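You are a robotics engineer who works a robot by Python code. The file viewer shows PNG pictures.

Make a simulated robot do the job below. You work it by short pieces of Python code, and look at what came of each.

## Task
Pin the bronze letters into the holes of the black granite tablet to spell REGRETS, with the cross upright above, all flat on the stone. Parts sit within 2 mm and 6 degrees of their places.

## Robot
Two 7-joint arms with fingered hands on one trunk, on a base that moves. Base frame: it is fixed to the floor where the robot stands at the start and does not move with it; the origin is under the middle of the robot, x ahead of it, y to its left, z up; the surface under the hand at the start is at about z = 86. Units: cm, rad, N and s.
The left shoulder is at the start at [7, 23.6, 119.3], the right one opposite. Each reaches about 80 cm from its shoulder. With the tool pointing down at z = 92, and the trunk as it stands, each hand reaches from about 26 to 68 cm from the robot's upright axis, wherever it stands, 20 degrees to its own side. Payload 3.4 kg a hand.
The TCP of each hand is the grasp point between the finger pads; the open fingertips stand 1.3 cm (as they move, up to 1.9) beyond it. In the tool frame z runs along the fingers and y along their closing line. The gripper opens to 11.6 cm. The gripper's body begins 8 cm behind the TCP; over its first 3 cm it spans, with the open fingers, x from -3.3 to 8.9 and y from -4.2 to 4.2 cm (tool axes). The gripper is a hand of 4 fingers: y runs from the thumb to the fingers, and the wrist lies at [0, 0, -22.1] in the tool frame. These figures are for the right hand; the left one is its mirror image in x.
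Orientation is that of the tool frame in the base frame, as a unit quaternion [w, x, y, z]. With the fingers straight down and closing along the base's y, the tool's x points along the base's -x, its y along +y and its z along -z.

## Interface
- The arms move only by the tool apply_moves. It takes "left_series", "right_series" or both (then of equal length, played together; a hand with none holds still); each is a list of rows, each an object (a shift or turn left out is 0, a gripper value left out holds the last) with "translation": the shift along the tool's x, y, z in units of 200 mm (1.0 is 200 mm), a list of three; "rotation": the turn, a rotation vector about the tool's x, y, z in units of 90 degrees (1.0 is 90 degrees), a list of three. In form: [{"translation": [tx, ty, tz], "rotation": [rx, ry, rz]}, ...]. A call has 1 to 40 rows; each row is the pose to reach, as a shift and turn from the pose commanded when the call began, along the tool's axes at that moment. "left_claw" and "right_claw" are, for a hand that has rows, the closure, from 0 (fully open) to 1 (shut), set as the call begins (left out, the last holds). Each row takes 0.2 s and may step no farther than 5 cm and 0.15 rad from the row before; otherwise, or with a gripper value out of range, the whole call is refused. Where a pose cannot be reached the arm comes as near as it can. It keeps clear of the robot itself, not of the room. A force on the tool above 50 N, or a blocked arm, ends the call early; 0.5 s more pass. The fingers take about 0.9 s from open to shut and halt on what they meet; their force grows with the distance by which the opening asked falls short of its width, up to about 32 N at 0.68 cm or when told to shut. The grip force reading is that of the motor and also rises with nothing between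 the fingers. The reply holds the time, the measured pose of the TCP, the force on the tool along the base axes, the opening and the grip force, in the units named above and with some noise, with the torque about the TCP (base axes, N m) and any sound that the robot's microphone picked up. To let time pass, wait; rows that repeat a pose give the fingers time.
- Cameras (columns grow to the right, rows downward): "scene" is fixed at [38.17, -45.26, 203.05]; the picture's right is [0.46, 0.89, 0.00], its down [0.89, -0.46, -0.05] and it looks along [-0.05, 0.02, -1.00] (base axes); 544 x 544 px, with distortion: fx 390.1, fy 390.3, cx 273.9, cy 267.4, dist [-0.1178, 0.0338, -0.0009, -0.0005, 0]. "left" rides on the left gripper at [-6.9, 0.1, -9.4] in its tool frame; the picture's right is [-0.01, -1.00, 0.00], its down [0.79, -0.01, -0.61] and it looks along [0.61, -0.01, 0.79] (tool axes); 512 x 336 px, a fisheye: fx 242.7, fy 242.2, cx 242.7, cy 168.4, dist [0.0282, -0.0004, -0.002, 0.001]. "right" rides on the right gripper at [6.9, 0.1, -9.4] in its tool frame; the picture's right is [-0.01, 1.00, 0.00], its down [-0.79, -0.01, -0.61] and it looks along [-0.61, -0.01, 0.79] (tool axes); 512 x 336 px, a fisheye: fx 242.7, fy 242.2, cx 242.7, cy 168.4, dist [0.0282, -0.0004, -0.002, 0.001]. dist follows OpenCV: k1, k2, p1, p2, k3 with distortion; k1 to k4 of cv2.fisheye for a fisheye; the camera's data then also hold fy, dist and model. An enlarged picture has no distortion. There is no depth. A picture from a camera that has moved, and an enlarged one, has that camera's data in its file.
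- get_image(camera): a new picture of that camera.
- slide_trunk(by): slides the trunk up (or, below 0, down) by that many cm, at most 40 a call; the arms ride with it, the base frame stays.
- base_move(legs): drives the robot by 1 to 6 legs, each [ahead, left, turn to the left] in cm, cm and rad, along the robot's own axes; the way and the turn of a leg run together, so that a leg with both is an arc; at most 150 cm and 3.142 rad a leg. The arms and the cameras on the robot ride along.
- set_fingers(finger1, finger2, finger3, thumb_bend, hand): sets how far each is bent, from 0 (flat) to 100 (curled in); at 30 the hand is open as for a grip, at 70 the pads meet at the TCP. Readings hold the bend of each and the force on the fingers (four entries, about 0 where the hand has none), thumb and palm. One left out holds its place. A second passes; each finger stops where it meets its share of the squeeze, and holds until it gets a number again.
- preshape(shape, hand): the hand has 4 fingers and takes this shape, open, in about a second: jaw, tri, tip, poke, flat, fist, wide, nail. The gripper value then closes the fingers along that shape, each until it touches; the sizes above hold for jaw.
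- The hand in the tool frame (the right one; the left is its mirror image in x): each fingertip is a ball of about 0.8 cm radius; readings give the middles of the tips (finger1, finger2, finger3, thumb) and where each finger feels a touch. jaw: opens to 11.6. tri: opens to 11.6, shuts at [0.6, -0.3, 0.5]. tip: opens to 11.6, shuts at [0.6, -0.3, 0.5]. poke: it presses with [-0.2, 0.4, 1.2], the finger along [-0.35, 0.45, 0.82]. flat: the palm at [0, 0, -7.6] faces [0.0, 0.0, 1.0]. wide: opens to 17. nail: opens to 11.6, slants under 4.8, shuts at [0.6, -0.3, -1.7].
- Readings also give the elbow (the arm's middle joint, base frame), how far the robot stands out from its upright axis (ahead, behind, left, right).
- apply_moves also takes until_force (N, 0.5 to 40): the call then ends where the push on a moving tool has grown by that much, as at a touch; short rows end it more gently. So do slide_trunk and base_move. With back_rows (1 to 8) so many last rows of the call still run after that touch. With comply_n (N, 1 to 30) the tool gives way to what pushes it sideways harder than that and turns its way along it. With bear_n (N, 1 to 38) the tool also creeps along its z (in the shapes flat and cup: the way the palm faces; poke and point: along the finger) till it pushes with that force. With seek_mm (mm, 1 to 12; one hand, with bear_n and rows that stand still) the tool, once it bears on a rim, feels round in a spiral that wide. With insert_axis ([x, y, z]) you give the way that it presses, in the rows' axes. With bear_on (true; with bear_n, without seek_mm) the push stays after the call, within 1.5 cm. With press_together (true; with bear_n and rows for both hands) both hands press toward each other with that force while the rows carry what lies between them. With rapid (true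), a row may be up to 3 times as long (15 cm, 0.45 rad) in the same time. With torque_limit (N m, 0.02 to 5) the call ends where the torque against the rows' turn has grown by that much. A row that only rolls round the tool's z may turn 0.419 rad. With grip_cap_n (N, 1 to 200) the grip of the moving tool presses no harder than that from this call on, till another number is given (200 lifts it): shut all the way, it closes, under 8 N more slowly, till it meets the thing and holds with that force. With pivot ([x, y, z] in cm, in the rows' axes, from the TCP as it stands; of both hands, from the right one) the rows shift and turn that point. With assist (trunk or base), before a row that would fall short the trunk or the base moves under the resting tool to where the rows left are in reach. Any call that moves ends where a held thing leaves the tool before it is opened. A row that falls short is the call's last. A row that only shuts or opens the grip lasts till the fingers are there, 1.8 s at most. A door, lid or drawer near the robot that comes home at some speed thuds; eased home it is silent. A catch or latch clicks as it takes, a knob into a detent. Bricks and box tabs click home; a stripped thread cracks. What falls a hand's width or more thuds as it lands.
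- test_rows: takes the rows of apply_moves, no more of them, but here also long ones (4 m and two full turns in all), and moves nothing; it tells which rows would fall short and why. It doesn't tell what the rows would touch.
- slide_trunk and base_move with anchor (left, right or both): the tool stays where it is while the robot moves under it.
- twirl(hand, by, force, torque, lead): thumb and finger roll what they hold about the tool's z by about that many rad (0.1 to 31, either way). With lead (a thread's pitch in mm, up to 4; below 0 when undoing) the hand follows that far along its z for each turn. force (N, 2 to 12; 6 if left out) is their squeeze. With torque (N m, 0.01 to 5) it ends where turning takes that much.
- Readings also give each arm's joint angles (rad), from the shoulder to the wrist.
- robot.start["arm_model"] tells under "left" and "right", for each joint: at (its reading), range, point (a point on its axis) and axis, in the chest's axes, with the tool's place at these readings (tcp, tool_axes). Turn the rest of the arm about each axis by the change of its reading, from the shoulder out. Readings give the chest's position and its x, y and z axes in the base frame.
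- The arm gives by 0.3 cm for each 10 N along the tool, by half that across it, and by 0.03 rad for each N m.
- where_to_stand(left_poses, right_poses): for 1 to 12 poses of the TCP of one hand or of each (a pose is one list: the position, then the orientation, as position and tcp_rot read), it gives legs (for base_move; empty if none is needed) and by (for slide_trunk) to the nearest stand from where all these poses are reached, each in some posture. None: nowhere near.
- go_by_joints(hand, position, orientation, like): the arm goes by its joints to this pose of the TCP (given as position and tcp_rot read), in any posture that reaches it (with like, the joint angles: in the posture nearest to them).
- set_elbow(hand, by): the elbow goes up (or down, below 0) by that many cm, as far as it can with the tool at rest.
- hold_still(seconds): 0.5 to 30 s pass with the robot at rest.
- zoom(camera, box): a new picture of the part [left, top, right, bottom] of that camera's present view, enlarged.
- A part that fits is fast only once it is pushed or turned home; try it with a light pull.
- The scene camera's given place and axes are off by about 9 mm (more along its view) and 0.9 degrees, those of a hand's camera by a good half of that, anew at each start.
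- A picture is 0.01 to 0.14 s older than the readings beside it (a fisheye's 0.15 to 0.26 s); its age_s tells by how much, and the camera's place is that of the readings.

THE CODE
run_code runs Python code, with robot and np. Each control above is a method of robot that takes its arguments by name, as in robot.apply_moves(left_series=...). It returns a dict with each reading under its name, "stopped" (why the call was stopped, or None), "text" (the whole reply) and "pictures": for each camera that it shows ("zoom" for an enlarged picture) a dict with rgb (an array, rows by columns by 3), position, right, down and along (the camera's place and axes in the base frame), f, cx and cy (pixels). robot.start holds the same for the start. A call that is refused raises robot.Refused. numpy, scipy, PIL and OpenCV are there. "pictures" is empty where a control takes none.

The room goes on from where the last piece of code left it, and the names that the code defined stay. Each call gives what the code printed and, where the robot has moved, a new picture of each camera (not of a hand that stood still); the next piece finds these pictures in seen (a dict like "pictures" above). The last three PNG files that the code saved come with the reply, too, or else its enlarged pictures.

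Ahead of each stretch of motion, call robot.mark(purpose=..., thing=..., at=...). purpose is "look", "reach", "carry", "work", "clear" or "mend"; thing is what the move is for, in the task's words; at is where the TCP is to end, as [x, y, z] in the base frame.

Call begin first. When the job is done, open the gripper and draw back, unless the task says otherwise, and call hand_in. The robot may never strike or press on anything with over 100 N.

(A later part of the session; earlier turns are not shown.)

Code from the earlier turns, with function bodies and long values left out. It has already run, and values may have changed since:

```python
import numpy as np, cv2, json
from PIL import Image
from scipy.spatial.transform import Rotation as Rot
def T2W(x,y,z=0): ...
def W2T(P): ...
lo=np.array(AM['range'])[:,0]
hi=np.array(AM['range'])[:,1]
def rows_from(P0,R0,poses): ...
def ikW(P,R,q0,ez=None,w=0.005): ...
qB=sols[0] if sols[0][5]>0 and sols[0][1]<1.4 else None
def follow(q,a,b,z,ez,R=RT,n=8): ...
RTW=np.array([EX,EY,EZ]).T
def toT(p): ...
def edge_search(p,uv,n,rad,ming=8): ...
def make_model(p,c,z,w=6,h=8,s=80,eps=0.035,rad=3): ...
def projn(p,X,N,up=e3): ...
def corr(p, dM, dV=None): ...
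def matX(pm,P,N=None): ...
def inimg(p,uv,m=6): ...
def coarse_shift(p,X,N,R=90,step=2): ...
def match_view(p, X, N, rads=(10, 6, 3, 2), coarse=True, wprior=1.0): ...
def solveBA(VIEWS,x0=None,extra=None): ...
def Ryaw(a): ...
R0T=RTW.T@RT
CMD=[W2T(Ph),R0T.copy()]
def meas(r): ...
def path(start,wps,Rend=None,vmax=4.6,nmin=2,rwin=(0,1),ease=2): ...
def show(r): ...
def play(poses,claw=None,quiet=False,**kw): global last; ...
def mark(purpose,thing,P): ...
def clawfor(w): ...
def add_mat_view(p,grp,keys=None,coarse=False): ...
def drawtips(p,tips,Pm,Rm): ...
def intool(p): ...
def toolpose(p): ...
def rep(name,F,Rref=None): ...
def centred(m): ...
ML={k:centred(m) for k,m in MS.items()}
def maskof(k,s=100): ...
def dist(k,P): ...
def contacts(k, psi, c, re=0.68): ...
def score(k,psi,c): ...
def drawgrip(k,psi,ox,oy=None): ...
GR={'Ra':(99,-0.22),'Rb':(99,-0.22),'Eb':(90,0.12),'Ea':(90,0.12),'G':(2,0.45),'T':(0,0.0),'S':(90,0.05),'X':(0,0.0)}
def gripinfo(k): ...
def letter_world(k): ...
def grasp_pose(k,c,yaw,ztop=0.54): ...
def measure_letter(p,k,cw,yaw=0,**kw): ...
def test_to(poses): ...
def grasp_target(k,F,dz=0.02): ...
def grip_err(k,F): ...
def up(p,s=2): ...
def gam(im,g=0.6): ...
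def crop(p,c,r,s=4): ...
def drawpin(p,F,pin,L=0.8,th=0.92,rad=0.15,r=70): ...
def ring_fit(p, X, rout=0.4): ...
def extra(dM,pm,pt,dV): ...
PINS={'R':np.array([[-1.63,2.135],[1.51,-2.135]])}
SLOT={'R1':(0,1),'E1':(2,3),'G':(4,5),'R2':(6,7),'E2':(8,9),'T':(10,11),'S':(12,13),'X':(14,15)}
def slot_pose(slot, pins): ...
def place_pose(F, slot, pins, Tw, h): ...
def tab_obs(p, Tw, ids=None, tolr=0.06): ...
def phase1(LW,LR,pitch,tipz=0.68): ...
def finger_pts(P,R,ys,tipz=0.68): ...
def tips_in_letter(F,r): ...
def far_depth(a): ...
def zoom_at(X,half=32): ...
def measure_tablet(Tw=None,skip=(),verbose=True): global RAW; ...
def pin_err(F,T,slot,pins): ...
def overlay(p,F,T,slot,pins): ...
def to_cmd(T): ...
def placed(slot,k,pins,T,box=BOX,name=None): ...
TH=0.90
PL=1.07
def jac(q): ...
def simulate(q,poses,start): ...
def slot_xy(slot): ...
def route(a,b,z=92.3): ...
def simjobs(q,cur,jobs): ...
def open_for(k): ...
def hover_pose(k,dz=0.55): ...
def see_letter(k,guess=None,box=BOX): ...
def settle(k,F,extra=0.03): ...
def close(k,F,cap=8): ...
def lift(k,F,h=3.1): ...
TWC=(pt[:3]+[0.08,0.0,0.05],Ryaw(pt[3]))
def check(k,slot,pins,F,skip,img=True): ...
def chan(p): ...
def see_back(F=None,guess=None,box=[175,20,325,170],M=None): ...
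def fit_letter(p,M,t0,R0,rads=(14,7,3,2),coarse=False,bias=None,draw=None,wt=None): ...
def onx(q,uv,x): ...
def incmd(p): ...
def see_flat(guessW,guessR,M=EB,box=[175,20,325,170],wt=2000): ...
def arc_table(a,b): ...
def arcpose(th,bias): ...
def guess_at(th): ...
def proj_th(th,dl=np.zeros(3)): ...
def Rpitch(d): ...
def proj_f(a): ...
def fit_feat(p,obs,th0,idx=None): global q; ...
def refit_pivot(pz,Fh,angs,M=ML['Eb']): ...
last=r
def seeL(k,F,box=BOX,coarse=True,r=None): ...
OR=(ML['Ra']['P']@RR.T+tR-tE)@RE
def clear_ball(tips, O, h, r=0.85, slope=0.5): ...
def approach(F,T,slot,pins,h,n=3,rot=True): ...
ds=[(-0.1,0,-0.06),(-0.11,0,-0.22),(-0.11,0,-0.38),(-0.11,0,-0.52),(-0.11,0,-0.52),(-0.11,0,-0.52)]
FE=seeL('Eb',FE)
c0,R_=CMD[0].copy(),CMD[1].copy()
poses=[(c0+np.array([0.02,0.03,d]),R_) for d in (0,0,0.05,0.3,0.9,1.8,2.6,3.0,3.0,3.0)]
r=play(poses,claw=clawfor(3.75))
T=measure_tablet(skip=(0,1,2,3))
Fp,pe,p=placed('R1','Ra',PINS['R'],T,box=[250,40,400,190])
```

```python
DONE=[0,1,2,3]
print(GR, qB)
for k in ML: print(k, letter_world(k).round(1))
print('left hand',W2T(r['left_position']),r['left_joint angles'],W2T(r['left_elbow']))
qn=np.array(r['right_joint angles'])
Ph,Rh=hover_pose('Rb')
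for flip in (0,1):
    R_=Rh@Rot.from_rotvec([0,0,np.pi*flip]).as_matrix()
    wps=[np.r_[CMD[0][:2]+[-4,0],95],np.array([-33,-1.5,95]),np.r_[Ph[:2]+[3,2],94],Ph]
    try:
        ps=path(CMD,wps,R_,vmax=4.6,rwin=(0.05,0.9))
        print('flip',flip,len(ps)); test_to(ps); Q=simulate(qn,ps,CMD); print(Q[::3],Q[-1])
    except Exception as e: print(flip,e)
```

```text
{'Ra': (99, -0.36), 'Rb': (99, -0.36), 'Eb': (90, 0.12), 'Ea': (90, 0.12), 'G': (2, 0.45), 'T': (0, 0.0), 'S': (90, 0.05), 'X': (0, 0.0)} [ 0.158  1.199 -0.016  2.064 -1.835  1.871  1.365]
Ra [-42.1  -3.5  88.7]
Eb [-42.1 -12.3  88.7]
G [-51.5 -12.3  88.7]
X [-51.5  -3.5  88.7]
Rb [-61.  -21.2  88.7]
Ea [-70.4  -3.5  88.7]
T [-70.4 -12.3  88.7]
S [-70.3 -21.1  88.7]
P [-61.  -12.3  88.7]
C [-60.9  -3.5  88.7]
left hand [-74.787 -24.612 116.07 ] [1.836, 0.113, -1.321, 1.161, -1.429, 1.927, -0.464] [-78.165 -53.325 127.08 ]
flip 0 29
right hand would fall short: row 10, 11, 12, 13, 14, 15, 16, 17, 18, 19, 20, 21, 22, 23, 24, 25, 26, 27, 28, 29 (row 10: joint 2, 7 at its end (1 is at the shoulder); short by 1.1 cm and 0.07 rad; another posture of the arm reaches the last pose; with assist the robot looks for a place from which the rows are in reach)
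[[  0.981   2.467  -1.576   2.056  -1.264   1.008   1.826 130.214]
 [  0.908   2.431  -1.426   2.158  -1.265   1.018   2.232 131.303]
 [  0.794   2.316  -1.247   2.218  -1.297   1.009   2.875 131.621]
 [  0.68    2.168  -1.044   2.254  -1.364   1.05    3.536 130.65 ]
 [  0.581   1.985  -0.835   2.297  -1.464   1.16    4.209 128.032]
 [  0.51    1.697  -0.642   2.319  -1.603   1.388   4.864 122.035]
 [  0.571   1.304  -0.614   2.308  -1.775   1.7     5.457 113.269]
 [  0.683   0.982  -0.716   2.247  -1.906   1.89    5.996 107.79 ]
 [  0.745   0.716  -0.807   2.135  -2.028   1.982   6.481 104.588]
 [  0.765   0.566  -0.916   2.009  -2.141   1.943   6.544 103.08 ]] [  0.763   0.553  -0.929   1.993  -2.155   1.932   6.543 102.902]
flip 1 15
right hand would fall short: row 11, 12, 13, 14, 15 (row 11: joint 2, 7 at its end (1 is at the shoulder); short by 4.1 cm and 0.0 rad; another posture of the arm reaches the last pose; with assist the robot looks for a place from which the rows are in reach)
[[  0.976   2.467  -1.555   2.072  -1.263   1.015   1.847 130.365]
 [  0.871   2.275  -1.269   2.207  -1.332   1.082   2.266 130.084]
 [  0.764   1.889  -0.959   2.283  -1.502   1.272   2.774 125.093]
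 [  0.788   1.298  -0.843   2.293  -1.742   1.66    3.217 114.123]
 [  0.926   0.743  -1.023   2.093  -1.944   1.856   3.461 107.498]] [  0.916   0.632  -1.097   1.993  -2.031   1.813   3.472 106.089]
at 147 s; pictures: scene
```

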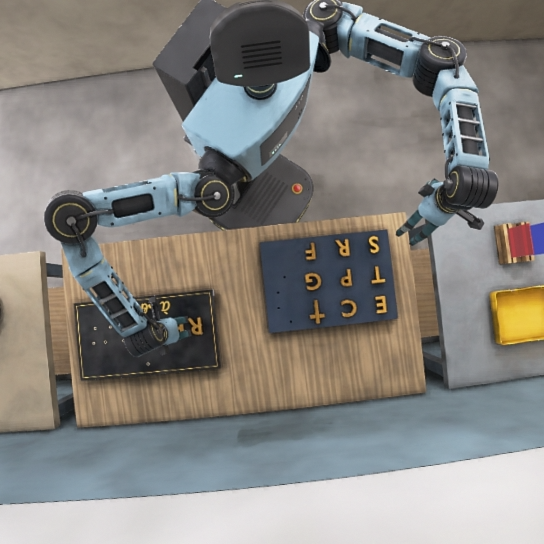

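```python
def pathy(start,wps,Rend,dyaw,vmax=4.6,nmin=2,rwin=(0,1),ease=2,rmax=0.14):
    # like path, but turns about the vertical by dyaw (may exceed pi), the rest by the short way
    P=np.array([start[0]]+[np.array(w,float) for w in wps])
    if len(P)>2:
        for _ in range(4): P=np.vstack([P[:1],np.stack([.75*P[:-1]+.25*P[1:],.25*P[:-1]+.75*P[1:]],1).reshape(-1,3),P[-1:]])
    t=np.r_[0,np.cumsum(np.linalg.norm(np.diff(P,axis=0),axis=1))]; L=t[-1]
    rv=Rot.from_matrix((Ryaw(dyaw)@start[1]).T@Rend).as_rotvec(); ang=abs(dyaw)+np.linalg.norm(rv)
    for n in range(nmin,41):
        i=np.arange(n); w=np.minimum(1,np.minimum(i+1,n-i)/(ease+1.)); s=np.cumsum(w)/w.sum()
        sr=np.clip((s-rwin[0])/(rwin[1]-rwin[0]),0,1)
        if np.diff(np.r_[0,s]).max()*L<=vmax and np.diff(np.r_[0,sr]).max()*ang<=rmax: break
    else: raise ValueError('too long')
    return [(np.array([np.interp(a*L,t,P[:,k]) for k in range(3)]),Ryaw(dyaw*b)@start[1]@Rot.from_rotvec(rv*b).as_matrix()) for a,b in zip(s,sr)]
def yawof(R): return np.arctan2(R[1,0],R[0,0])
dy=(yawof(Rh)-yawof(CMD[1]))%(2*np.pi); print(np.degrees(dy))
ps=pathy(CMD,wps,Rh,dy,rwin=(0.0,0.93)); print(len(ps)); test_to(ps); Q=simulate(qn,ps,CMD); print(Q[::3],Q[-1])
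Fn=dict(t=np.array([0.36,0.1,0.2]),R=R0T.T@Ryaw(-np.radians(99)))
Pp,Rp=place_pose(Fn,'R2',PINS['R'],TWC,1.8); print(Pp)
def carry_wps(a,b,z=93.3):
    return [a+[0,0,2.0],np.r_[a[:2]+(np.array([-33,-1.5])-a[:2])*0.15,z],np.array([-33,-1.5,z]),np.r_[b[:2]+[-3.5,0],z],b]
st=(Ph+[0,0,0.6],Rh)
pc=path(st,carry_wps(st[0],Pp),Rp,vmax=2.6); print(len(pc)); Q2=simulate(Q[-1,:7],pc,st); print(Q2[::3],Q2[-1])
for ez in (108,111,114):
    q0=qB.copy(); q0[6]-=np.radians(99); q0[0]=1.1
    qi,e_,el=ikW(T2W(*Ph),RTW@Rh,q0,ez); print(ez,qi,round(e_,3),el); Q2=simulate(qi,pc,st); print(Q2.min(0),Q2.max(0))
```

```text
182.32311084614068
27
right hand would fall short: row 24 (row 24: joint 6, 7 at its end (1 is at the shoulder); short by 1.3 cm and 3.491 rad; another posture of the arm reaches the last pose; with assist the robot looks for a place from which the rows are in reach)
[[  0.986   2.465  -1.575   2.056  -1.266   1.015   1.783 130.122]
 [  0.979   2.396  -1.433   2.146  -1.3     1.1     1.632 129.83 ]
 [  0.96    2.22   -1.296   2.185  -1.362   1.178   1.481 128.23 ]
 [  0.939   2.016  -1.171   2.217  -1.44    1.272   1.333 125.831]
 [  0.926   1.793  -1.072   2.26   -1.53    1.387   1.188 122.631]
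 [  0.935   1.531  -1.02    2.283  -1.628   1.528   1.028 118.512]
 [  0.977   1.246  -1.039   2.264  -1.724   1.663   0.834 114.421]
 [  1.037   0.969  -1.115   2.183  -1.807   1.744   0.587 111.558]
 [  1.07    0.733  -1.215   2.045  -1.896   1.74    0.371 109.68 ]] [  1.055   0.678  -1.248   1.993  -1.94    1.713   0.376 108.861]
[-0.232 -3.264 90.747]
29
[[  1.077   0.677  -1.228   2.004  -1.911   1.742   0.385 109.355]
 [  1.059   0.902  -1.157   2.148  -1.833   1.737   0.312 111.106]
 [  0.999   1.206  -1.098   2.256  -1.764   1.642   0.148 113.947]
 [  0.948   1.512  -1.077   2.29   -1.682   1.498  -0.075 118.101]
 [  0.923   1.796  -1.124   2.279  -1.591   1.341  -0.331 122.537]
 [  0.929   2.039  -1.231   2.245  -1.504   1.21   -0.605 126.084]
 [  0.956   2.237  -1.366   2.194  -1.43    1.123  -0.884 128.322]
 [  0.997   2.395  -1.504   2.117  -1.368   1.078  -1.162 129.35 ]
 [  1.05    2.485  -1.627   1.976  -1.315   1.071  -1.435 129.124]
 [  1.116   2.487  -1.751   1.794  -1.286   1.058  -1.649 127.662]] [  1.127   2.479  -1.771   1.768  -1.285   1.051  -1.671 127.346]
108 [ 1.011  0.666 -1.201  1.993 -1.967  1.744  0.363] 0.0 [-33.727  -8.949 107.863]
[  0.85    0.664  -1.77    1.768  -1.938   1.022  -1.682 108.479] [  1.086   2.496  -1.004   2.29   -1.252   1.793   0.373 130.262]
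111 [ 1.166  0.701 -1.368  1.993 -1.877  1.637  0.403] 0.0 [-33.984  -7.814 110.86 ]
[  1.094   0.702  -1.773   1.768  -1.847   1.128  -1.65  111.529] [  1.235   2.513  -1.247   2.29   -1.367   1.682   0.41  127.124]
114 [ 1.323  0.715 -1.537  1.993 -1.794  1.531  0.431] 0.0 [-34.39   -7.111 113.858]
[  1.322   0.719  -1.771   1.768  -1.763   1.246  -1.631 114.569] [  1.394   2.533  -1.473   2.29   -1.48    1.576   0.435 123.615]
at 147 s; pictures: scene
```

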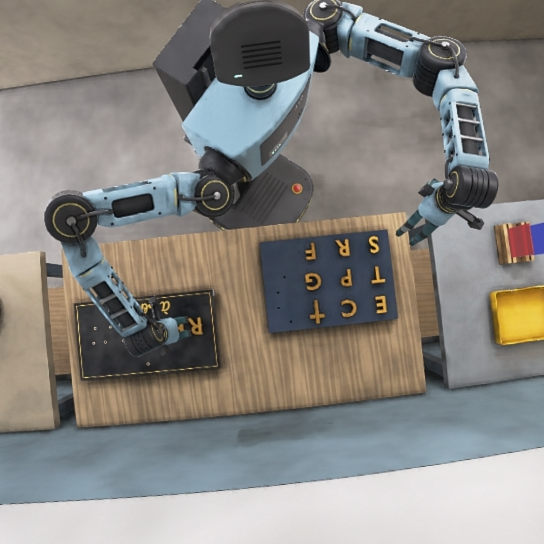

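```python
def rows_from(P0,R0,poses):
    out=[]; prev=np.zeros(3)
    for P,R in poses:
        rv=Rot.from_matrix(R0.T@R).as_rotvec(); a=np.linalg.norm(rv)
        if a>1e-6:
            alt=rv*(1-2*np.pi/a)
            if np.linalg.norm(alt-prev)<np.linalg.norm(rv-prev): rv=alt
        prev=rv
        out.append({'translation':[float(v) for v in R0.T@(np.array(P)-P0)/20],'rotation':[float(v) for v in rv/(np.pi/2)]})
    return out
Ph,Rh=hover_pose('Rb',dz=1.1)
wps=[np.r_[CMD[0][:2]+[-5,0],95],np.array([-33,-3,95.5]),np.r_[Ph[:2]+[2.5,1.6],94.5],Ph]
ps=pathy(CMD,wps,Rh,dy,rwin=(0.0,0.93)); ps+=[ps[-1]]*2; print(len(ps),open_for('Rb'),Ph); test_to(ps)
print([P.round(1).tolist() for P,R in ps[-8:]])
```

```text
29 4.620000000000086 [-61.17  -21.57   90.426]
every row is in reach
[[-54.7, -17.3, 94.3], [-56.6, -18.6, 94.0], [-58.4, -19.8, 93.4], [-60.0, -20.8, 92.3], [-60.8, -21.3, 91.0], [-61.2, -21.6, 90.4], [-61.2, -21.6, 90.4], [-61.2, -21.6, 90.4]]
at 147 s; pictures: scene
```

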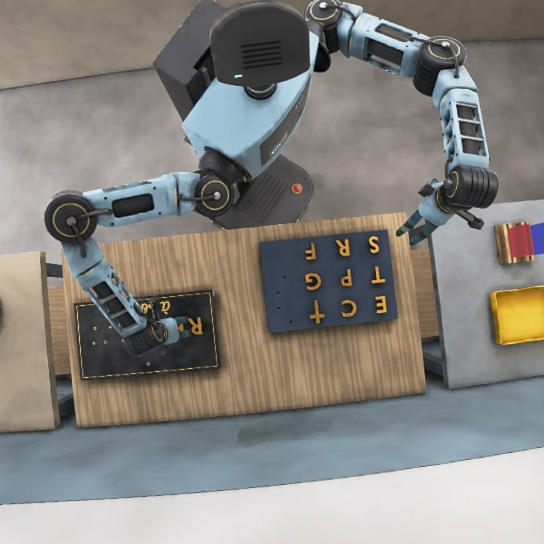

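```python
mark('reach','second letter R',Ph)
r=play(ps,claw=clawfor(open_for('Rb')))
F=see_letter('Rb'); Image.fromarray(F['im']).save('a.png'); print(tips_in_letter(F,r))
```

```text
t 153.1 stopped None | pos [-61.227 -21.5    90.55 ] cmd [-61.17  -21.57   90.426] roterr [-0.004  0.001 -0.005]
  F [ 0.719 -0.472 -1.   ] M [ 0.011 -0.028  0.02 ] w 4.51 gf 0.0 ff [0.1, 0.0, 0.0, 0.0, 0.1, 0.0]
  tips [[1.87, 3.08, 0.46], [-1.93, 3.0, 0.52], [-1.84, -3.07, 0.53], [1.82, -3.14, 0.39]] bend [54.0, 55.0, 54.0, 54.0] q [1.07, 0.686, -1.246, 2.009, -1.922, 1.721, 0.389] elbow z 109.0 chest z 119.34
  >> right joints allow a turn about the tool's z of: [2.793, -3.316]
   fit n 213 rms 0.19 good 0.99   grip error (tool frame) [0.023 0.081 1.236] rot [ 0.144  0.182 -0.153]
[[ 2.426  1.886  1.229]
 [ 2.932 -1.882  1.181]
 [-3.08  -2.726  1.156]
 [-3.712  0.88   1.284]]
at 153 s; pictures: scene, right, a.png
```

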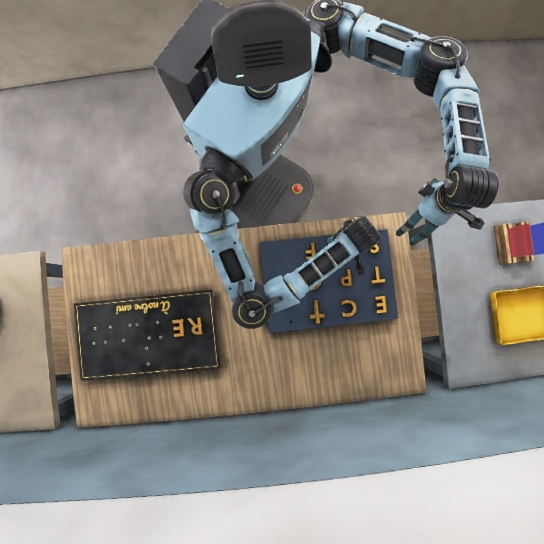

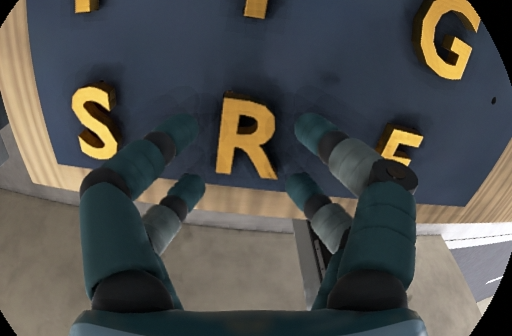

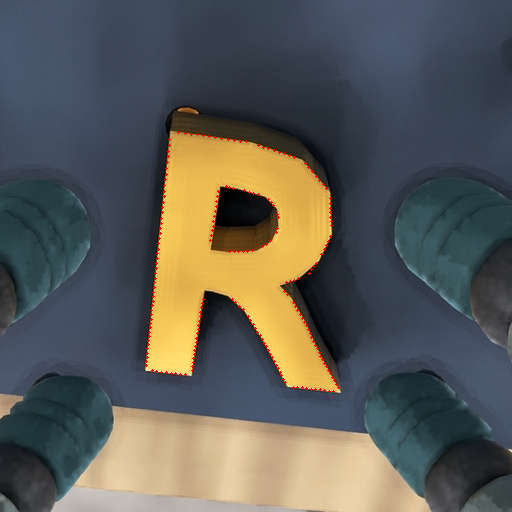

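```python
def descend(k,F,extra=0.03):
    Rc=CMD[1].copy(); e=F['e'].copy(); e[2]+=extra; c0=CMD[0].copy(); d=Rc@e; tg=c0+d
    ps=[(c0+d*[0.8,0.8,0.35],Rc),(c0+d*[1,1,0.72],Rc),(tg+[0,0,0.07],Rc),(tg,Rc),(tg,Rc),(tg,Rc)]
    mark('reach',NAME[k],tg)
    r=play(ps); F=see_letter(k,F); print(tips_in_letter(F,r)); Image.fromarray(F['im']).save('a.png'); return F
NAME={'Rb':'second letter R','Ea':'second letter E','S':'letter S','G':'letter G','T':'letter T','X':'cross'}
print(gripinfo('Rb'))
F=descend('Rb',F)
```

```text
(np.float64(1.7278759594743862), array([-0.27 , -0.407]), array([2.03, 2.43, 2.49, 1.97]), array([  7.088,  24.743, -21.535,   9.   ]))
t 154.4 stopped None | pos [-61.172 -21.532  89.39 ] cmd [-61.094 -21.535  89.16 ] roterr [-0.004  0.001 -0.005]
  F [0.689 0.159 3.4  ] M [-0.042  0.08   0.   ] w 4.6 gf 0.1 ff [0.1, 0.1, 2.3, 0.0, 1.1, 0.0]
  tips [[1.91, 3.03, 0.43], [-1.94, 3.09, 0.34], [-1.84, -3.07, 0.53], [1.82, -3.14, 0.39]] bend [54.0, 54.0, 54.0, 54.0] q [1.052, 0.688, -1.262, 1.998, -1.946, 1.696, 0.382] elbow z 108.73 chest z 119.34
  >> right_touch: [-, -, [-1.81, -3.22, 1.41], [1.51, -3.27, 1.29]]
  >> right joints allow a turn about the tool's z of: [2.793, -3.316]
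   fit n 213 rms 0.19 good 0.99   grip error (tool frame) [ 0.006 -0.017  0.04 ] rot [ 0.206  0.143 -0.187]
[[ 2.469  1.944  0.068]
 [ 3.118 -1.851  0.167]
 [-2.984 -2.696 -0.045]
 [-3.614  0.91   0.086]]
at 154 s; pictures: scene, right, a.png
```

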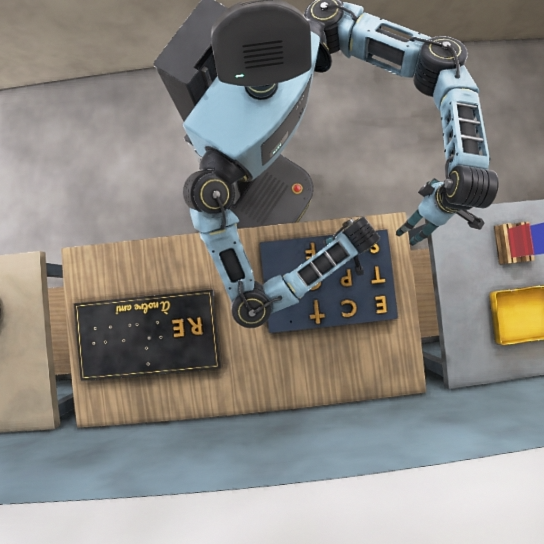

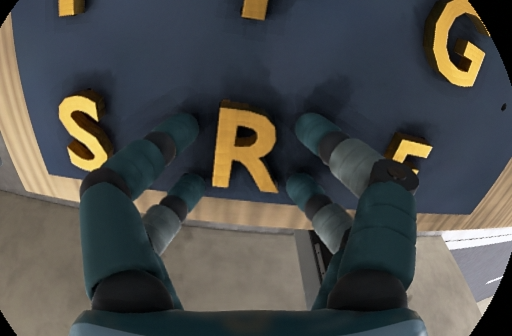

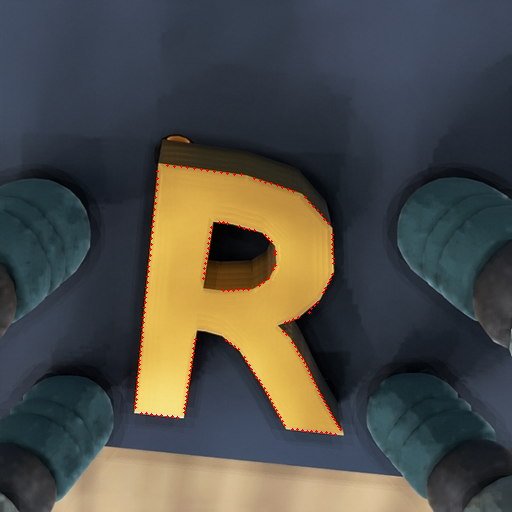

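```python
F=close('Rb',F,cap=4.8); Image.fromarray(F['im']).save('a.png')
```

```text
t 155.6 stopped None | pos [-61.168 -21.541  89.42 ] cmd [-61.094 -21.535  89.16 ] roterr [-0.005  0.003 -0.005]
  F [-0.316 -0.015  4.4  ] M [-0.024 -0.02   0.   ] w 2.64 gf 5.4 ff [4.5, 5.2, 6.5, 0.1, 3.7, 0.0]
  tips [[1.98, 2.06, 0.55], [-1.9, 2.33, 0.45], [-1.99, -2.39, 0.52], [1.87, -1.81, 0.38]] bend [61.0, 59.0, 59.0, 62.0] q [1.052, 0.689, -1.26, 2.0, -1.944, 1.696, 0.382] elbow z 108.73 chest z 119.34
  >> right_touch: [[1.8, 1.7, 0.73], [-1.96, 1.99, 0.84], [-1.76, -2.03, 0.68], [1.78, -1.16, 0.46]]
  >> right joints allow a turn about the tool's z of: [2.793, -3.316]
   fit n 186 rms 0.22 good 0.97   grip error (tool frame) [-0.049  0.058  0.047] rot [0.111 0.115 1.32 ]
[[ 1.356  1.951 -0.052]
 [ 2.317 -1.817  0.057]
 [-2.311 -2.752 -0.022]
 [-2.432  1.15   0.111]]
at 156 s; pictures: scene, right, a.png
```

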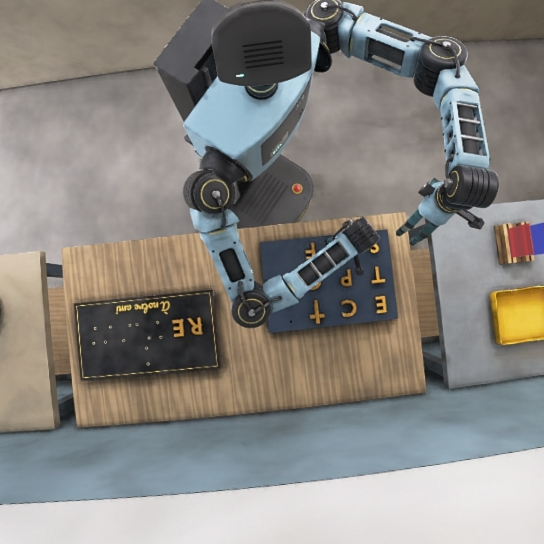

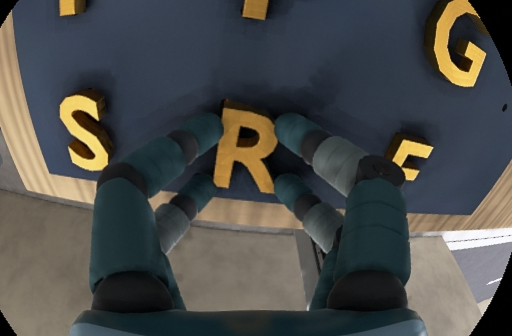

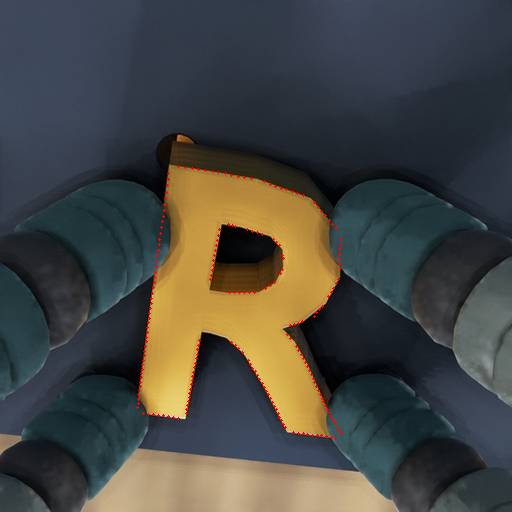

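```python
def deepen(k,F,sh=(0.95,0),zf=0.64,top=1.85):
    c0,Rc=CMD[0].copy(),CMD[1].copy(); sh=np.array(sh,float)
    prof=[(0,0.35),(0,0.9),(0,1.5),(0.03,top),(0.5,top),(0.97,top-0.15),(1,1.3),(1,1.0),(1,zf+0.1),(1,zf),(1,zf),(1,zf)]
    ps=[(c0+np.r_[sh*a,z],Rc) for a,z in prof]
    mark('carry',NAME[k],ps[-1][0])
    r=play(ps); return seeL(k,F)
F=deepen('Rb',F)
```

```text
t 158.1 stopped None | pos [-60.226 -21.509  90.2  ] cmd [-60.144 -21.535  89.8  ] roterr [-0.004  0.001 -0.005]
  F [-2.247 -0.012  7.   ] M [-0.008 -0.035  0.01 ] w 2.71 gf 4.4 ff [4.5, 4.4, 6.7, 0.1, 3.9, 0.0]
  tips [[1.91, 2.07, 0.46], [-1.87, 2.19, 0.35], [-1.87, -2.53, 0.56], [1.87, -1.81, 0.38]] bend [61.0, 60.0, 58.0, 62.0] q [1.052, 0.723, -1.248, 2.047, -1.929, 1.709, 0.394] elbow z 108.96 chest z 119.39
  >> right_touch: [[1.85, 1.53, 0.49], [-2.11, 1.74, 0.52], [-1.74, -1.93, 0.41], [1.81, -1.2, 0.4]]
  >> right joints allow a turn about the tool's z of: [2.793, -3.316]
   fit 197 0.21 0.94 t [0.252 0.358 0.298] world [-59.91  -21.141  89.704] normal(tool) [-0.033 -0.051 -0.998] yaw(tool) 101.0
[[ 1.372  1.943 -0.405]
 [ 2.214 -1.738 -0.177]
 [-2.424 -2.638 -0.145]
 [-2.422  1.175 -0.126]]
at 158 s; pictures: scene, right, a.png
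```

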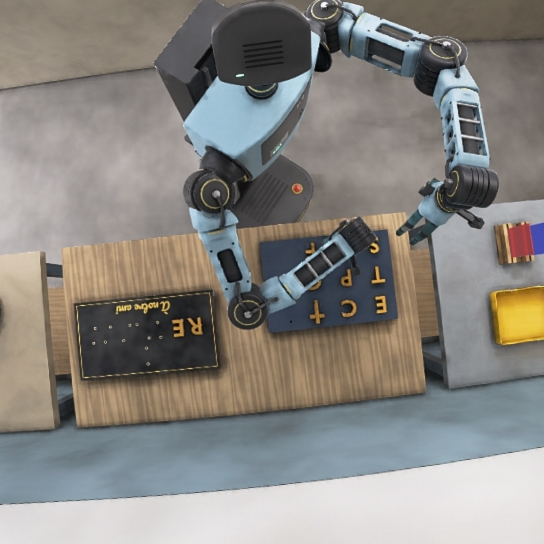

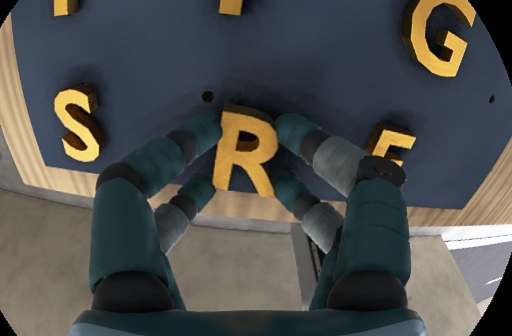

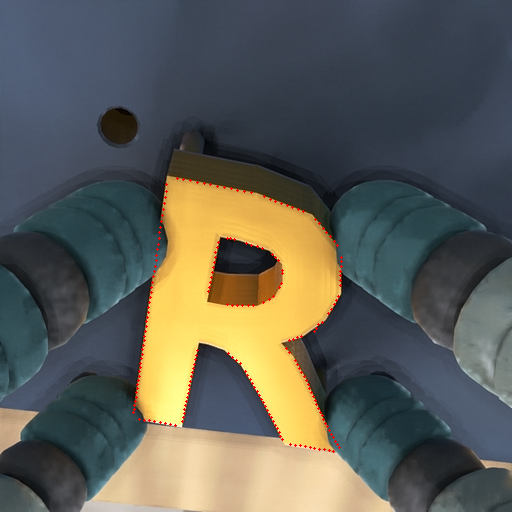

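```python
c0,Rc_=CMD[0].copy(),CMD[1].copy()
ps=[(c0+[0,0,d],Rc_) for d in (-0.12,-0.25,-0.32,-0.32,-0.32)]
mark('reach',NAME['Rb'],ps[-1][0])
r=play(ps); F=seeL('Rb',F)
```

```text
t 159.5 stopped None | pos [-60.207 -21.587  89.53 ] cmd [-60.144 -21.535  89.48 ] roterr [-0.004  0.001 -0.003]
  F [0.15  0.165 3.7  ] M [ 0.022 -0.002  0.03 ] w 2.58 gf 5.1 ff [4.7, 1.6, 4.4, 0.0, 3.6, 0.0]
  tips [[1.91, 2.07, 0.46], [-1.86, 1.88, 0.45], [-1.87, -2.06, 0.42], [1.87, -1.81, 0.38]] bend [61.0, 63.0, 62.0, 62.0] q [1.045, 0.721, -1.255, 2.044, -1.939, 1.7, 0.393] elbow z 108.63 chest z 119.38
  >> right_touch: [[1.59, 1.52, 0.36], [-2.13, 1.19, 0.42], [-1.59, -1.87, 0.44], [1.7, -1.25, 0.44]]
  >> right joints allow a turn about the tool's z of: [2.793, -3.316]
   fit 203 0.28 0.98 t [ 0.252  0.232 -0.256] world [-60.106 -21.233  89.768] normal(tool) [-0.018 -0.021 -1.   ] yaw(tool) 107.6
[[ 1.257  2.122 -0.885]
 [ 2.217 -1.527 -0.803]
 [-1.534 -2.727 -0.69 ]
 [-2.427  0.913 -0.723]]
at 160 s; pictures: scene, right, a.png
```

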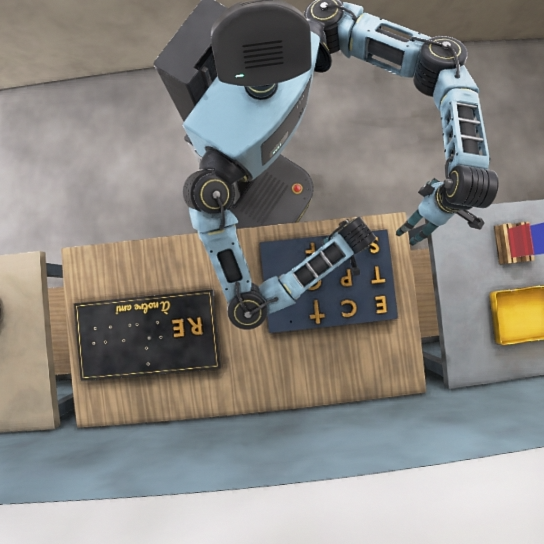

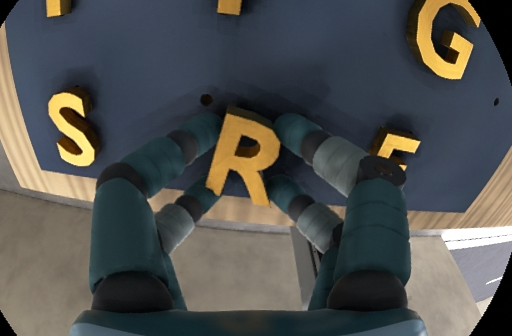

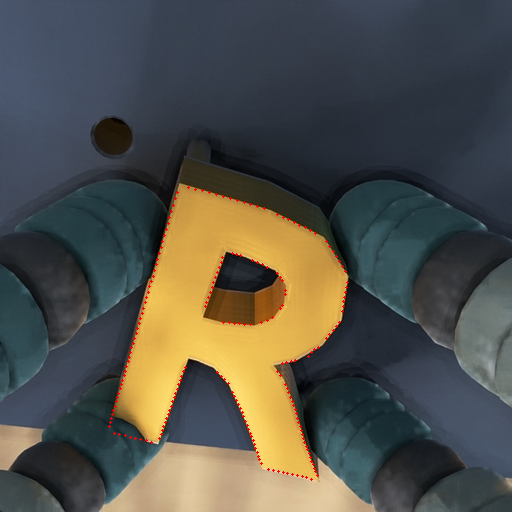

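```python
c0,Rc_=CMD[0].copy(),CMD[1].copy()
ps=[(c0+[0,0,d],Rc_) for d in (0.3,0.8,1.3,1.6,1.6,1.6)]
mark('carry',NAME['Rb'],ps[-1][0])
r=play(ps); F=seeL('Rb',F)
```

```text
t 160.8 stopped None | pos [-60.163 -21.506  91.07 ] cmd [-60.144 -21.535  91.08 ] roterr [-0.004  0.001 -0.005]
  F [ 0.172  0.388 -0.8  ] M [-0.03  -0.033  0.01 ] w 2.65 gf 4.5 ff [4.7, 0.9, 3.8, 0.0, 3.5, 0.1]
  tips [[1.91, 2.07, 0.46], [-1.88, 1.86, 0.28], [-1.86, -2.07, 0.37], [1.87, -1.81, 0.38]] bend [62.0, 63.0, 61.0, 62.0] q [1.066, 0.723, -1.234, 2.059, -1.908, 1.73, 0.401] elbow z 109.27 chest z 119.48
  >> right_touch: [[1.54, 1.48, 0.45], [-2.1, 1.15, 0.35], [-1.5, -1.97, 0.38], [1.7, -1.13, 0.32]]
  >> right joints allow a turn about the tool's z of: [2.618, -3.316]
   fit 204 0.29 0.98 t [ 0.252  0.202 -0.227] world [-60.015 -21.284  91.241] normal(tool) [-0.015 -0.035 -0.999] yaw(tool) 108.2
[[ 1.252  2.144 -0.877]
 [ 2.242 -1.517 -0.635]
 [-1.499 -2.725 -0.586]
 [-2.417  0.898 -0.659]]
at 161 s; pictures: scene, right, a.png
```

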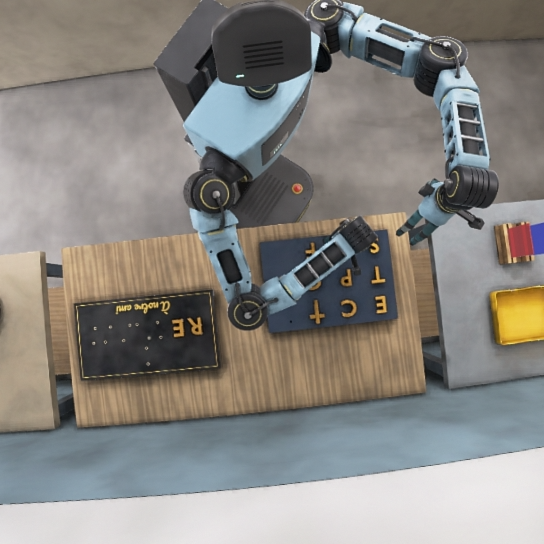

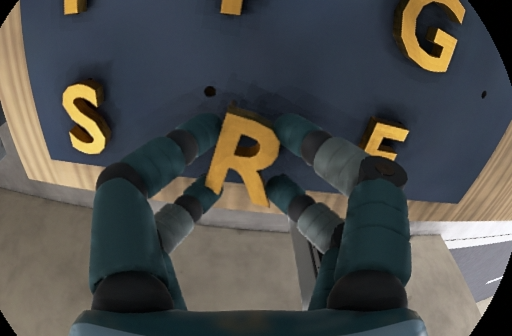

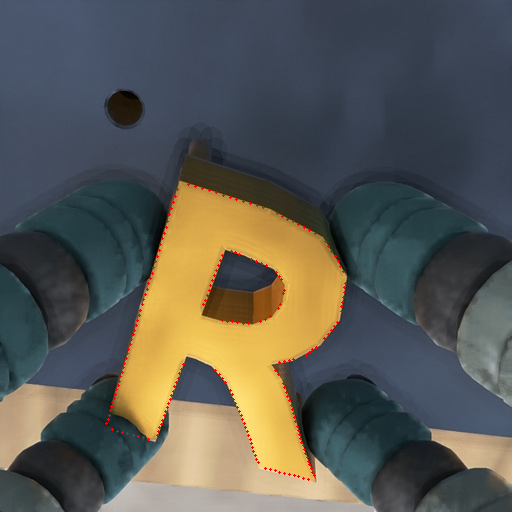

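```python
TWC=(np.array([-0.86,-1.47,87.85]),np.eye(3))
def carry(k,F,slot,pins,h=1.8,z=92.8,vmax=2.5,via=(-33,-2.5),run=True):
    Pp,Rp=place_pose(F,slot,pins,TWC,h); a=CMD[0].copy(); v=np.array(via,float)
    d=(v-a[:2])/np.linalg.norm(v-a[:2])
    wps=[np.r_[a[:2]+d*1.5,z],np.r_[a[:2]+d*6,z],np.r_[v,z],np.r_[Pp[:2]+[-7,0],z],np.r_[Pp[:2]+[-1.5,0],z],Pp]
    if a[2]<90.6: wps=[a+[0,0,1.6]]+wps
    ps=path(CMD,wps,Rp,vmax=vmax,ease=3,rwin=(0.1,0.9)); ps+=[ps[-1]]*2
    print(len(ps),Pp,np.degrees(Rot.from_matrix(Rp@CMD[1].T).as_rotvec())); test_to(ps)
    Q=simulate(last['right_joint angles'],ps,CMD); print('margin',np.minimum(Q[:,:7]-lo,hi-Q[:,:7]).min(0))
    return ps
ps=carry('Rb',F,'R2',PINS['R'])
print([P.round(1).tolist() for P,R in ps[:5]+ps[-8:]])
```

```text
32 [-0.361 -3.201 90.334] [-1.288  1.783  9.238]
every row is in reach
margin [1.825 0.078 0.783 0.199 0.966 0.259 1.137]
[[-59.8, -21.3, 91.5], [-59.1, -20.8, 92.4], [-57.6, -19.8, 92.8], [-55.6, -18.3, 92.8], [-53.6, -16.9, 92.8], [-7.9, -3.2, 92.8], [-5.5, -3.2, 92.8], [-3.0, -3.2, 92.7], [-1.4, -3.2, 91.9], [-0.7, -3.2, 90.9], [-0.4, -3.2, 90.3], [-0.4, -3.2, 90.3], [-0.4, -3.2, 90.3]]
at 161 s; pictures: scene
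```

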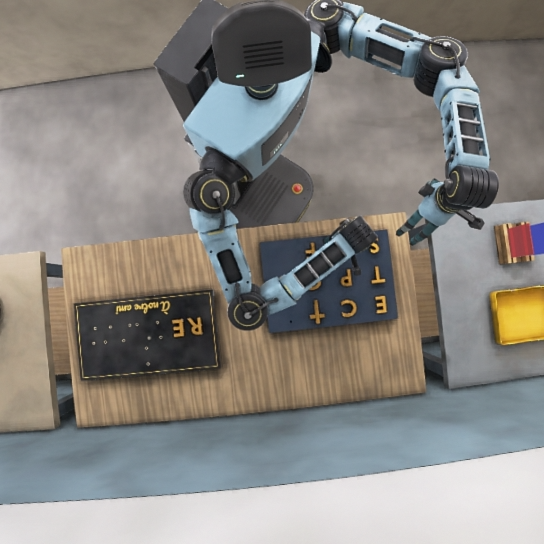

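```python
mark('carry',NAME['Rb'],ps[-1][0])
r=play(ps)
def chk(k,F,slot,pins):
    F=seeL(k,F); T=measure_tablet(skip=tuple(DONE)+SLOT[slot]); pe=pin_err(F,T,slot,pins)
    Image.fromarray(overlay(F['p'],F,T,slot,pins)[100:1020,100:1020]).save('a.png'); return F,T,pe
F,T,pe=chk('Rb',F,'R2',PINS['R'])
```

```text
t 167.4 stopped None | pos [-0.441 -3.377 90.47 ] cmd [-0.361 -3.201 90.334] roterr [-0.002 -0.003 -0.004]
  F [-0.268  0.969  0.3  ] M [ 0.001 -0.032  0.   ] w 2.62 gf 4.2 ff [4.6, 0.4, 3.2, 0.0, 2.9, 0.1]
  tips [[1.91, 2.07, 0.46], [-1.84, 1.83, 0.33], [-1.86, -2.06, 0.37], [1.87, -1.81, 0.38]] bend [61.0, 63.0, 62.0, 62.0] q [1.133, 2.459, -1.785, 1.738, -1.248, 1.065, -1.859] elbow z 127.38 chest z 119.55
  >> right_touch: [[1.57, 1.51, 0.42], [-2.14, 1.09, 0.35], [-1.47, -1.86, 0.42], [1.65, -1.22, 0.46]]
  >> right joints allow a turn about the tool's z of: [6.283, -1.047]
   fit 192 0.22 0.99 t [ 0.259  0.232 -0.218] world [-0.301 -2.91  90.484] normal(tool) [ 0.002 -0.018 -1.   ] yaw(tool) 109.8
[[ 1.175  2.179 -0.808]
 [ 2.221 -1.43  -0.682]
 [-1.433 -2.765 -0.651]
 [-2.46   0.829 -0.658]]
tablet: holes [4, 9, 11, 13, 14] res [0.006 0.003 0.002 0.001 0.009] | world [-1.077 -1.526 87.723] [-0.01  -0.121 -0.049]
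   pin tips rel. holes (x,y,height) [[0.206, 0.044, 0.765], [0.077, -0.038, 0.816]] letter tilt/yaw deg [-1.149  0.649 -1.695]
at 167 s; pictures: scene, right, a.png
```

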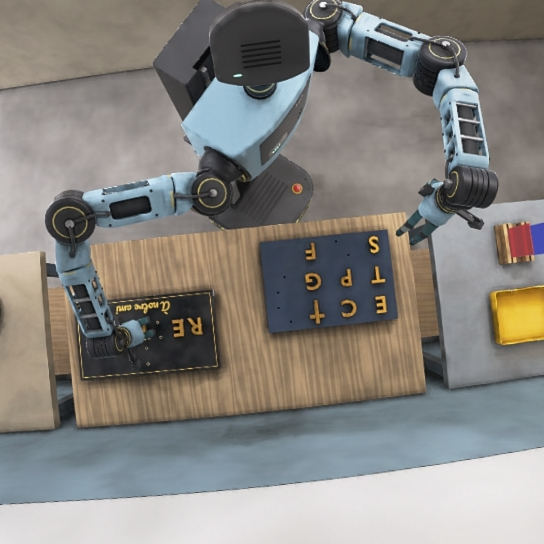

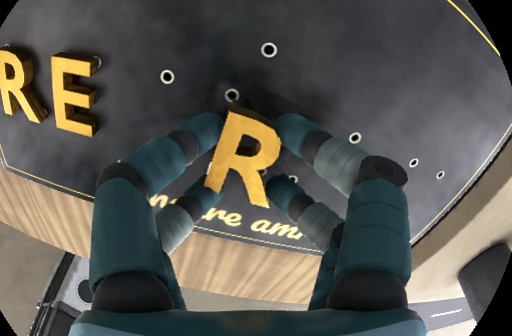

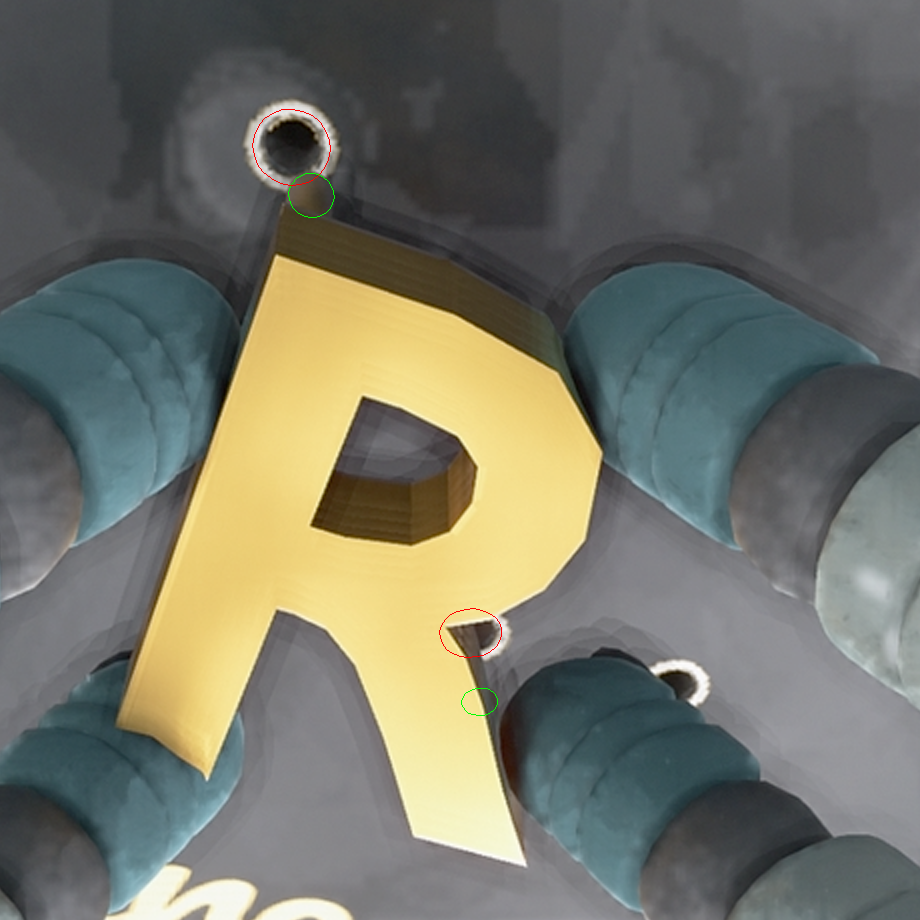

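```python
ps=approach(F,T,'R2',PINS['R'],PL+0.2)
print(ps[-1][0]-CMD[0]); mark('carry',NAME['Rb'],ps[-1][0])
r=play(ps,until_force=4)
F,T,pe=chk('Rb',F,'R2',PINS['R'])
```

```text
[-0.152 -0.041 -0.597]
t 168.6 stopped None | pos [-0.507 -3.263 89.78 ] cmd [-0.514 -3.243 89.737] roterr [ 0.002 -0.002 -0.001]
  F [ 0.46  -0.358 -0.3  ] M [ 0.035 -0.008  0.03 ] w 2.51 gf 4.9 ff [4.5, 0.4, 2.9, 0.1, 3.1, 0.0]
  tips [[1.91, 2.07, 0.46], [-1.84, 1.83, 0.33], [-1.86, -2.06, 0.37], [1.93, -1.71, 0.44]] bend [61.0, 63.0, 62.0, 62.0] q [1.136, 2.461, -1.805, 1.756, -1.272, 1.026, -1.871] elbow z 127.03 chest z 119.55
  >> right_touch: [[1.61, 1.57, 0.35], [-2.13, 1.09, 0.29], [-1.48, -1.83, 0.48], [1.64, -1.24, 0.35]]
  >> right joints allow a turn about the tool's z of: [6.283, -1.047]
   fit 171 0.22 0.98 t [ 0.23   0.261 -0.166] world [-0.424 -2.898 89.861] normal(tool) [-0.027 -0.016 -1.   ] yaw(tool) 110.3
[[ 1.127  2.188 -0.799]
 [ 2.206 -1.406 -0.566]
 [-1.434 -2.777 -0.544]
 [-2.424  0.894 -0.72 ]]
tablet: holes [4, 11, 13, 14] res [0.002 0.003 0.002 0.003] | world [-1.193 -1.506 87.777] [-0.001  0.033  0.307]
   pin tips rel. holes (x,y,height) [[0.152, 0.098, 0.191], [0.085, 0.062, 0.041]] letter tilt/yaw deg [ 1.498  0.682 -0.85 ]
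at 169 s; pictures: scene, right, a.png
```

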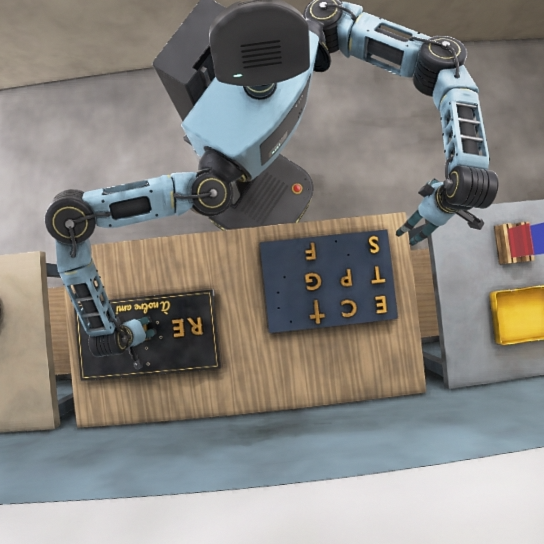

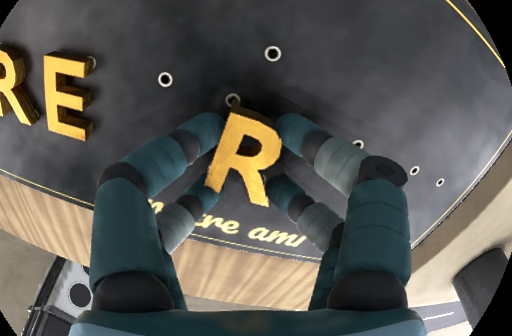

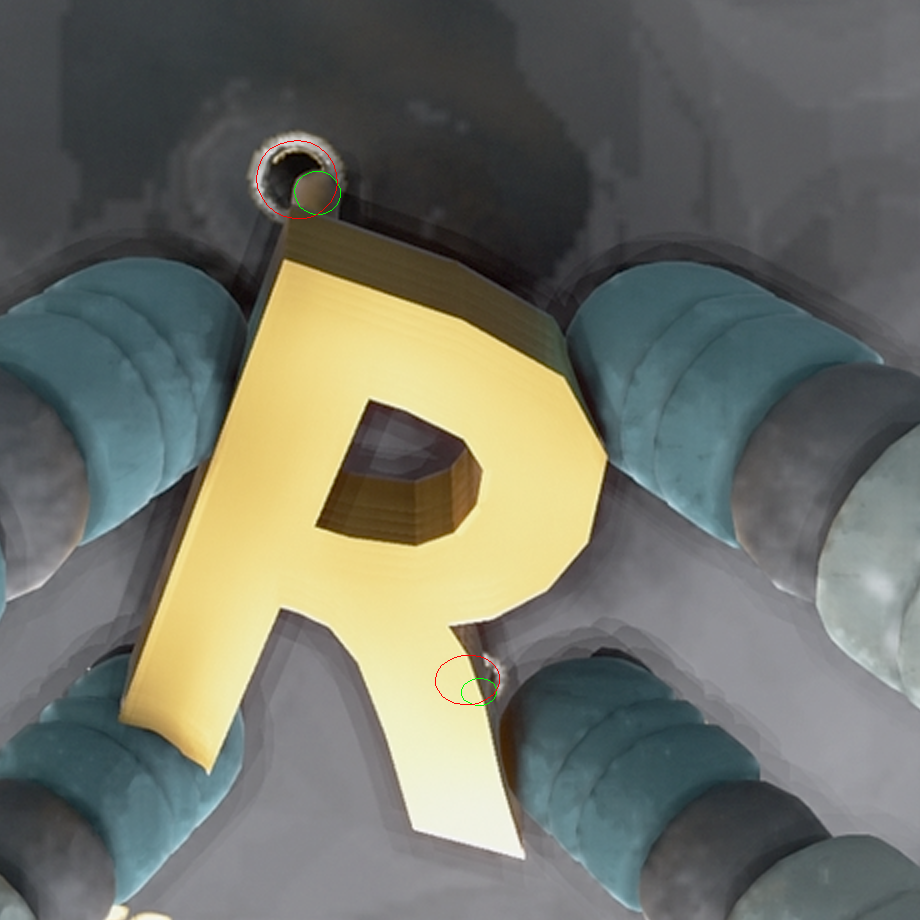

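```python
def insert(k,F,T,slot,pins,pe,depth,uf=4,gain=1.0):
    c0,R_=CMD[0].copy(),CMD[1].copy(); e=-pe.mean(0)[:2]*gain; dz=pe[:,2].mean()+depth
    ds=[np.r_[e,-0.03],np.r_[e,-0.25*dz],np.r_[e,-0.55*dz],np.r_[e,-0.82*dz],np.r_[e,-dz],np.r_[e,-dz],np.r_[e,-dz]]
    ps=[(c0+d,R_) for d in ds]; mark('carry',NAME[k],ps[-1][0])
    r=play(ps,until_force=uf)
    if r['stopped']: print('STOPPED')
    return chk(k,F,slot,pins)
F,T,pe=insert('Rb',F,T,'R2',PINS['R'],pe,0.36,uf=5)
```

```text
t 170.2 stopped None | pos [-0.727 -3.359 89.42 ] cmd [-0.632 -3.322 89.261] roterr [ 0.004 -0.001  0.001]
  F [0.319 1.946 0.9  ] M [ 0.024 -0.034 -0.01 ] w 2.52 gf 4.7 ff [6.3, 0.6, 2.7, 0.0, 3.3, 0.0]
  tips [[1.91, 2.07, 0.46], [-1.84, 1.83, 0.33], [-1.86, -2.06, 0.37], [1.93, -1.71, 0.44]] bend [61.0, 63.0, 62.0, 62.0] q [1.138, 2.461, -1.817, 1.761, -1.279, 1.011, -1.868] elbow z 127.16 chest z 119.55
  >> right_touch: [[1.63, 1.68, 0.56], [-1.9, 1.09, 0.44], [-1.51, -1.88, 0.43], [1.72, -1.16, 0.38]]
  >> right joints allow a turn about the tool's z of: [6.283, -1.047]
   fit 162 0.21 0.98 t [ 0.247  0.264 -0.169] world [-0.428 -2.925 89.423] normal(tool) [-0.024 -0.021 -0.999] yaw(tool) 109.9
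[[ 1.141  2.162 -0.808]
 [ 2.195 -1.44  -0.582]
 [-1.456 -2.784 -0.539]
 [-2.419  0.895 -0.709]]
tablet: holes [4, 11, 13, 14] res [0.004 0.002 0.001 0.006] | world [-1.079 -1.451 87.775] [-0.012 -0.044 -0.134]
   pin tips rel. holes (x,y,height) [[0.025, 0.004, -0.247], [0.025, 0.017, -0.396]] letter tilt/yaw deg [1.722 0.368 0.034]
at 170 s; pictures: scene, right, a.png
```

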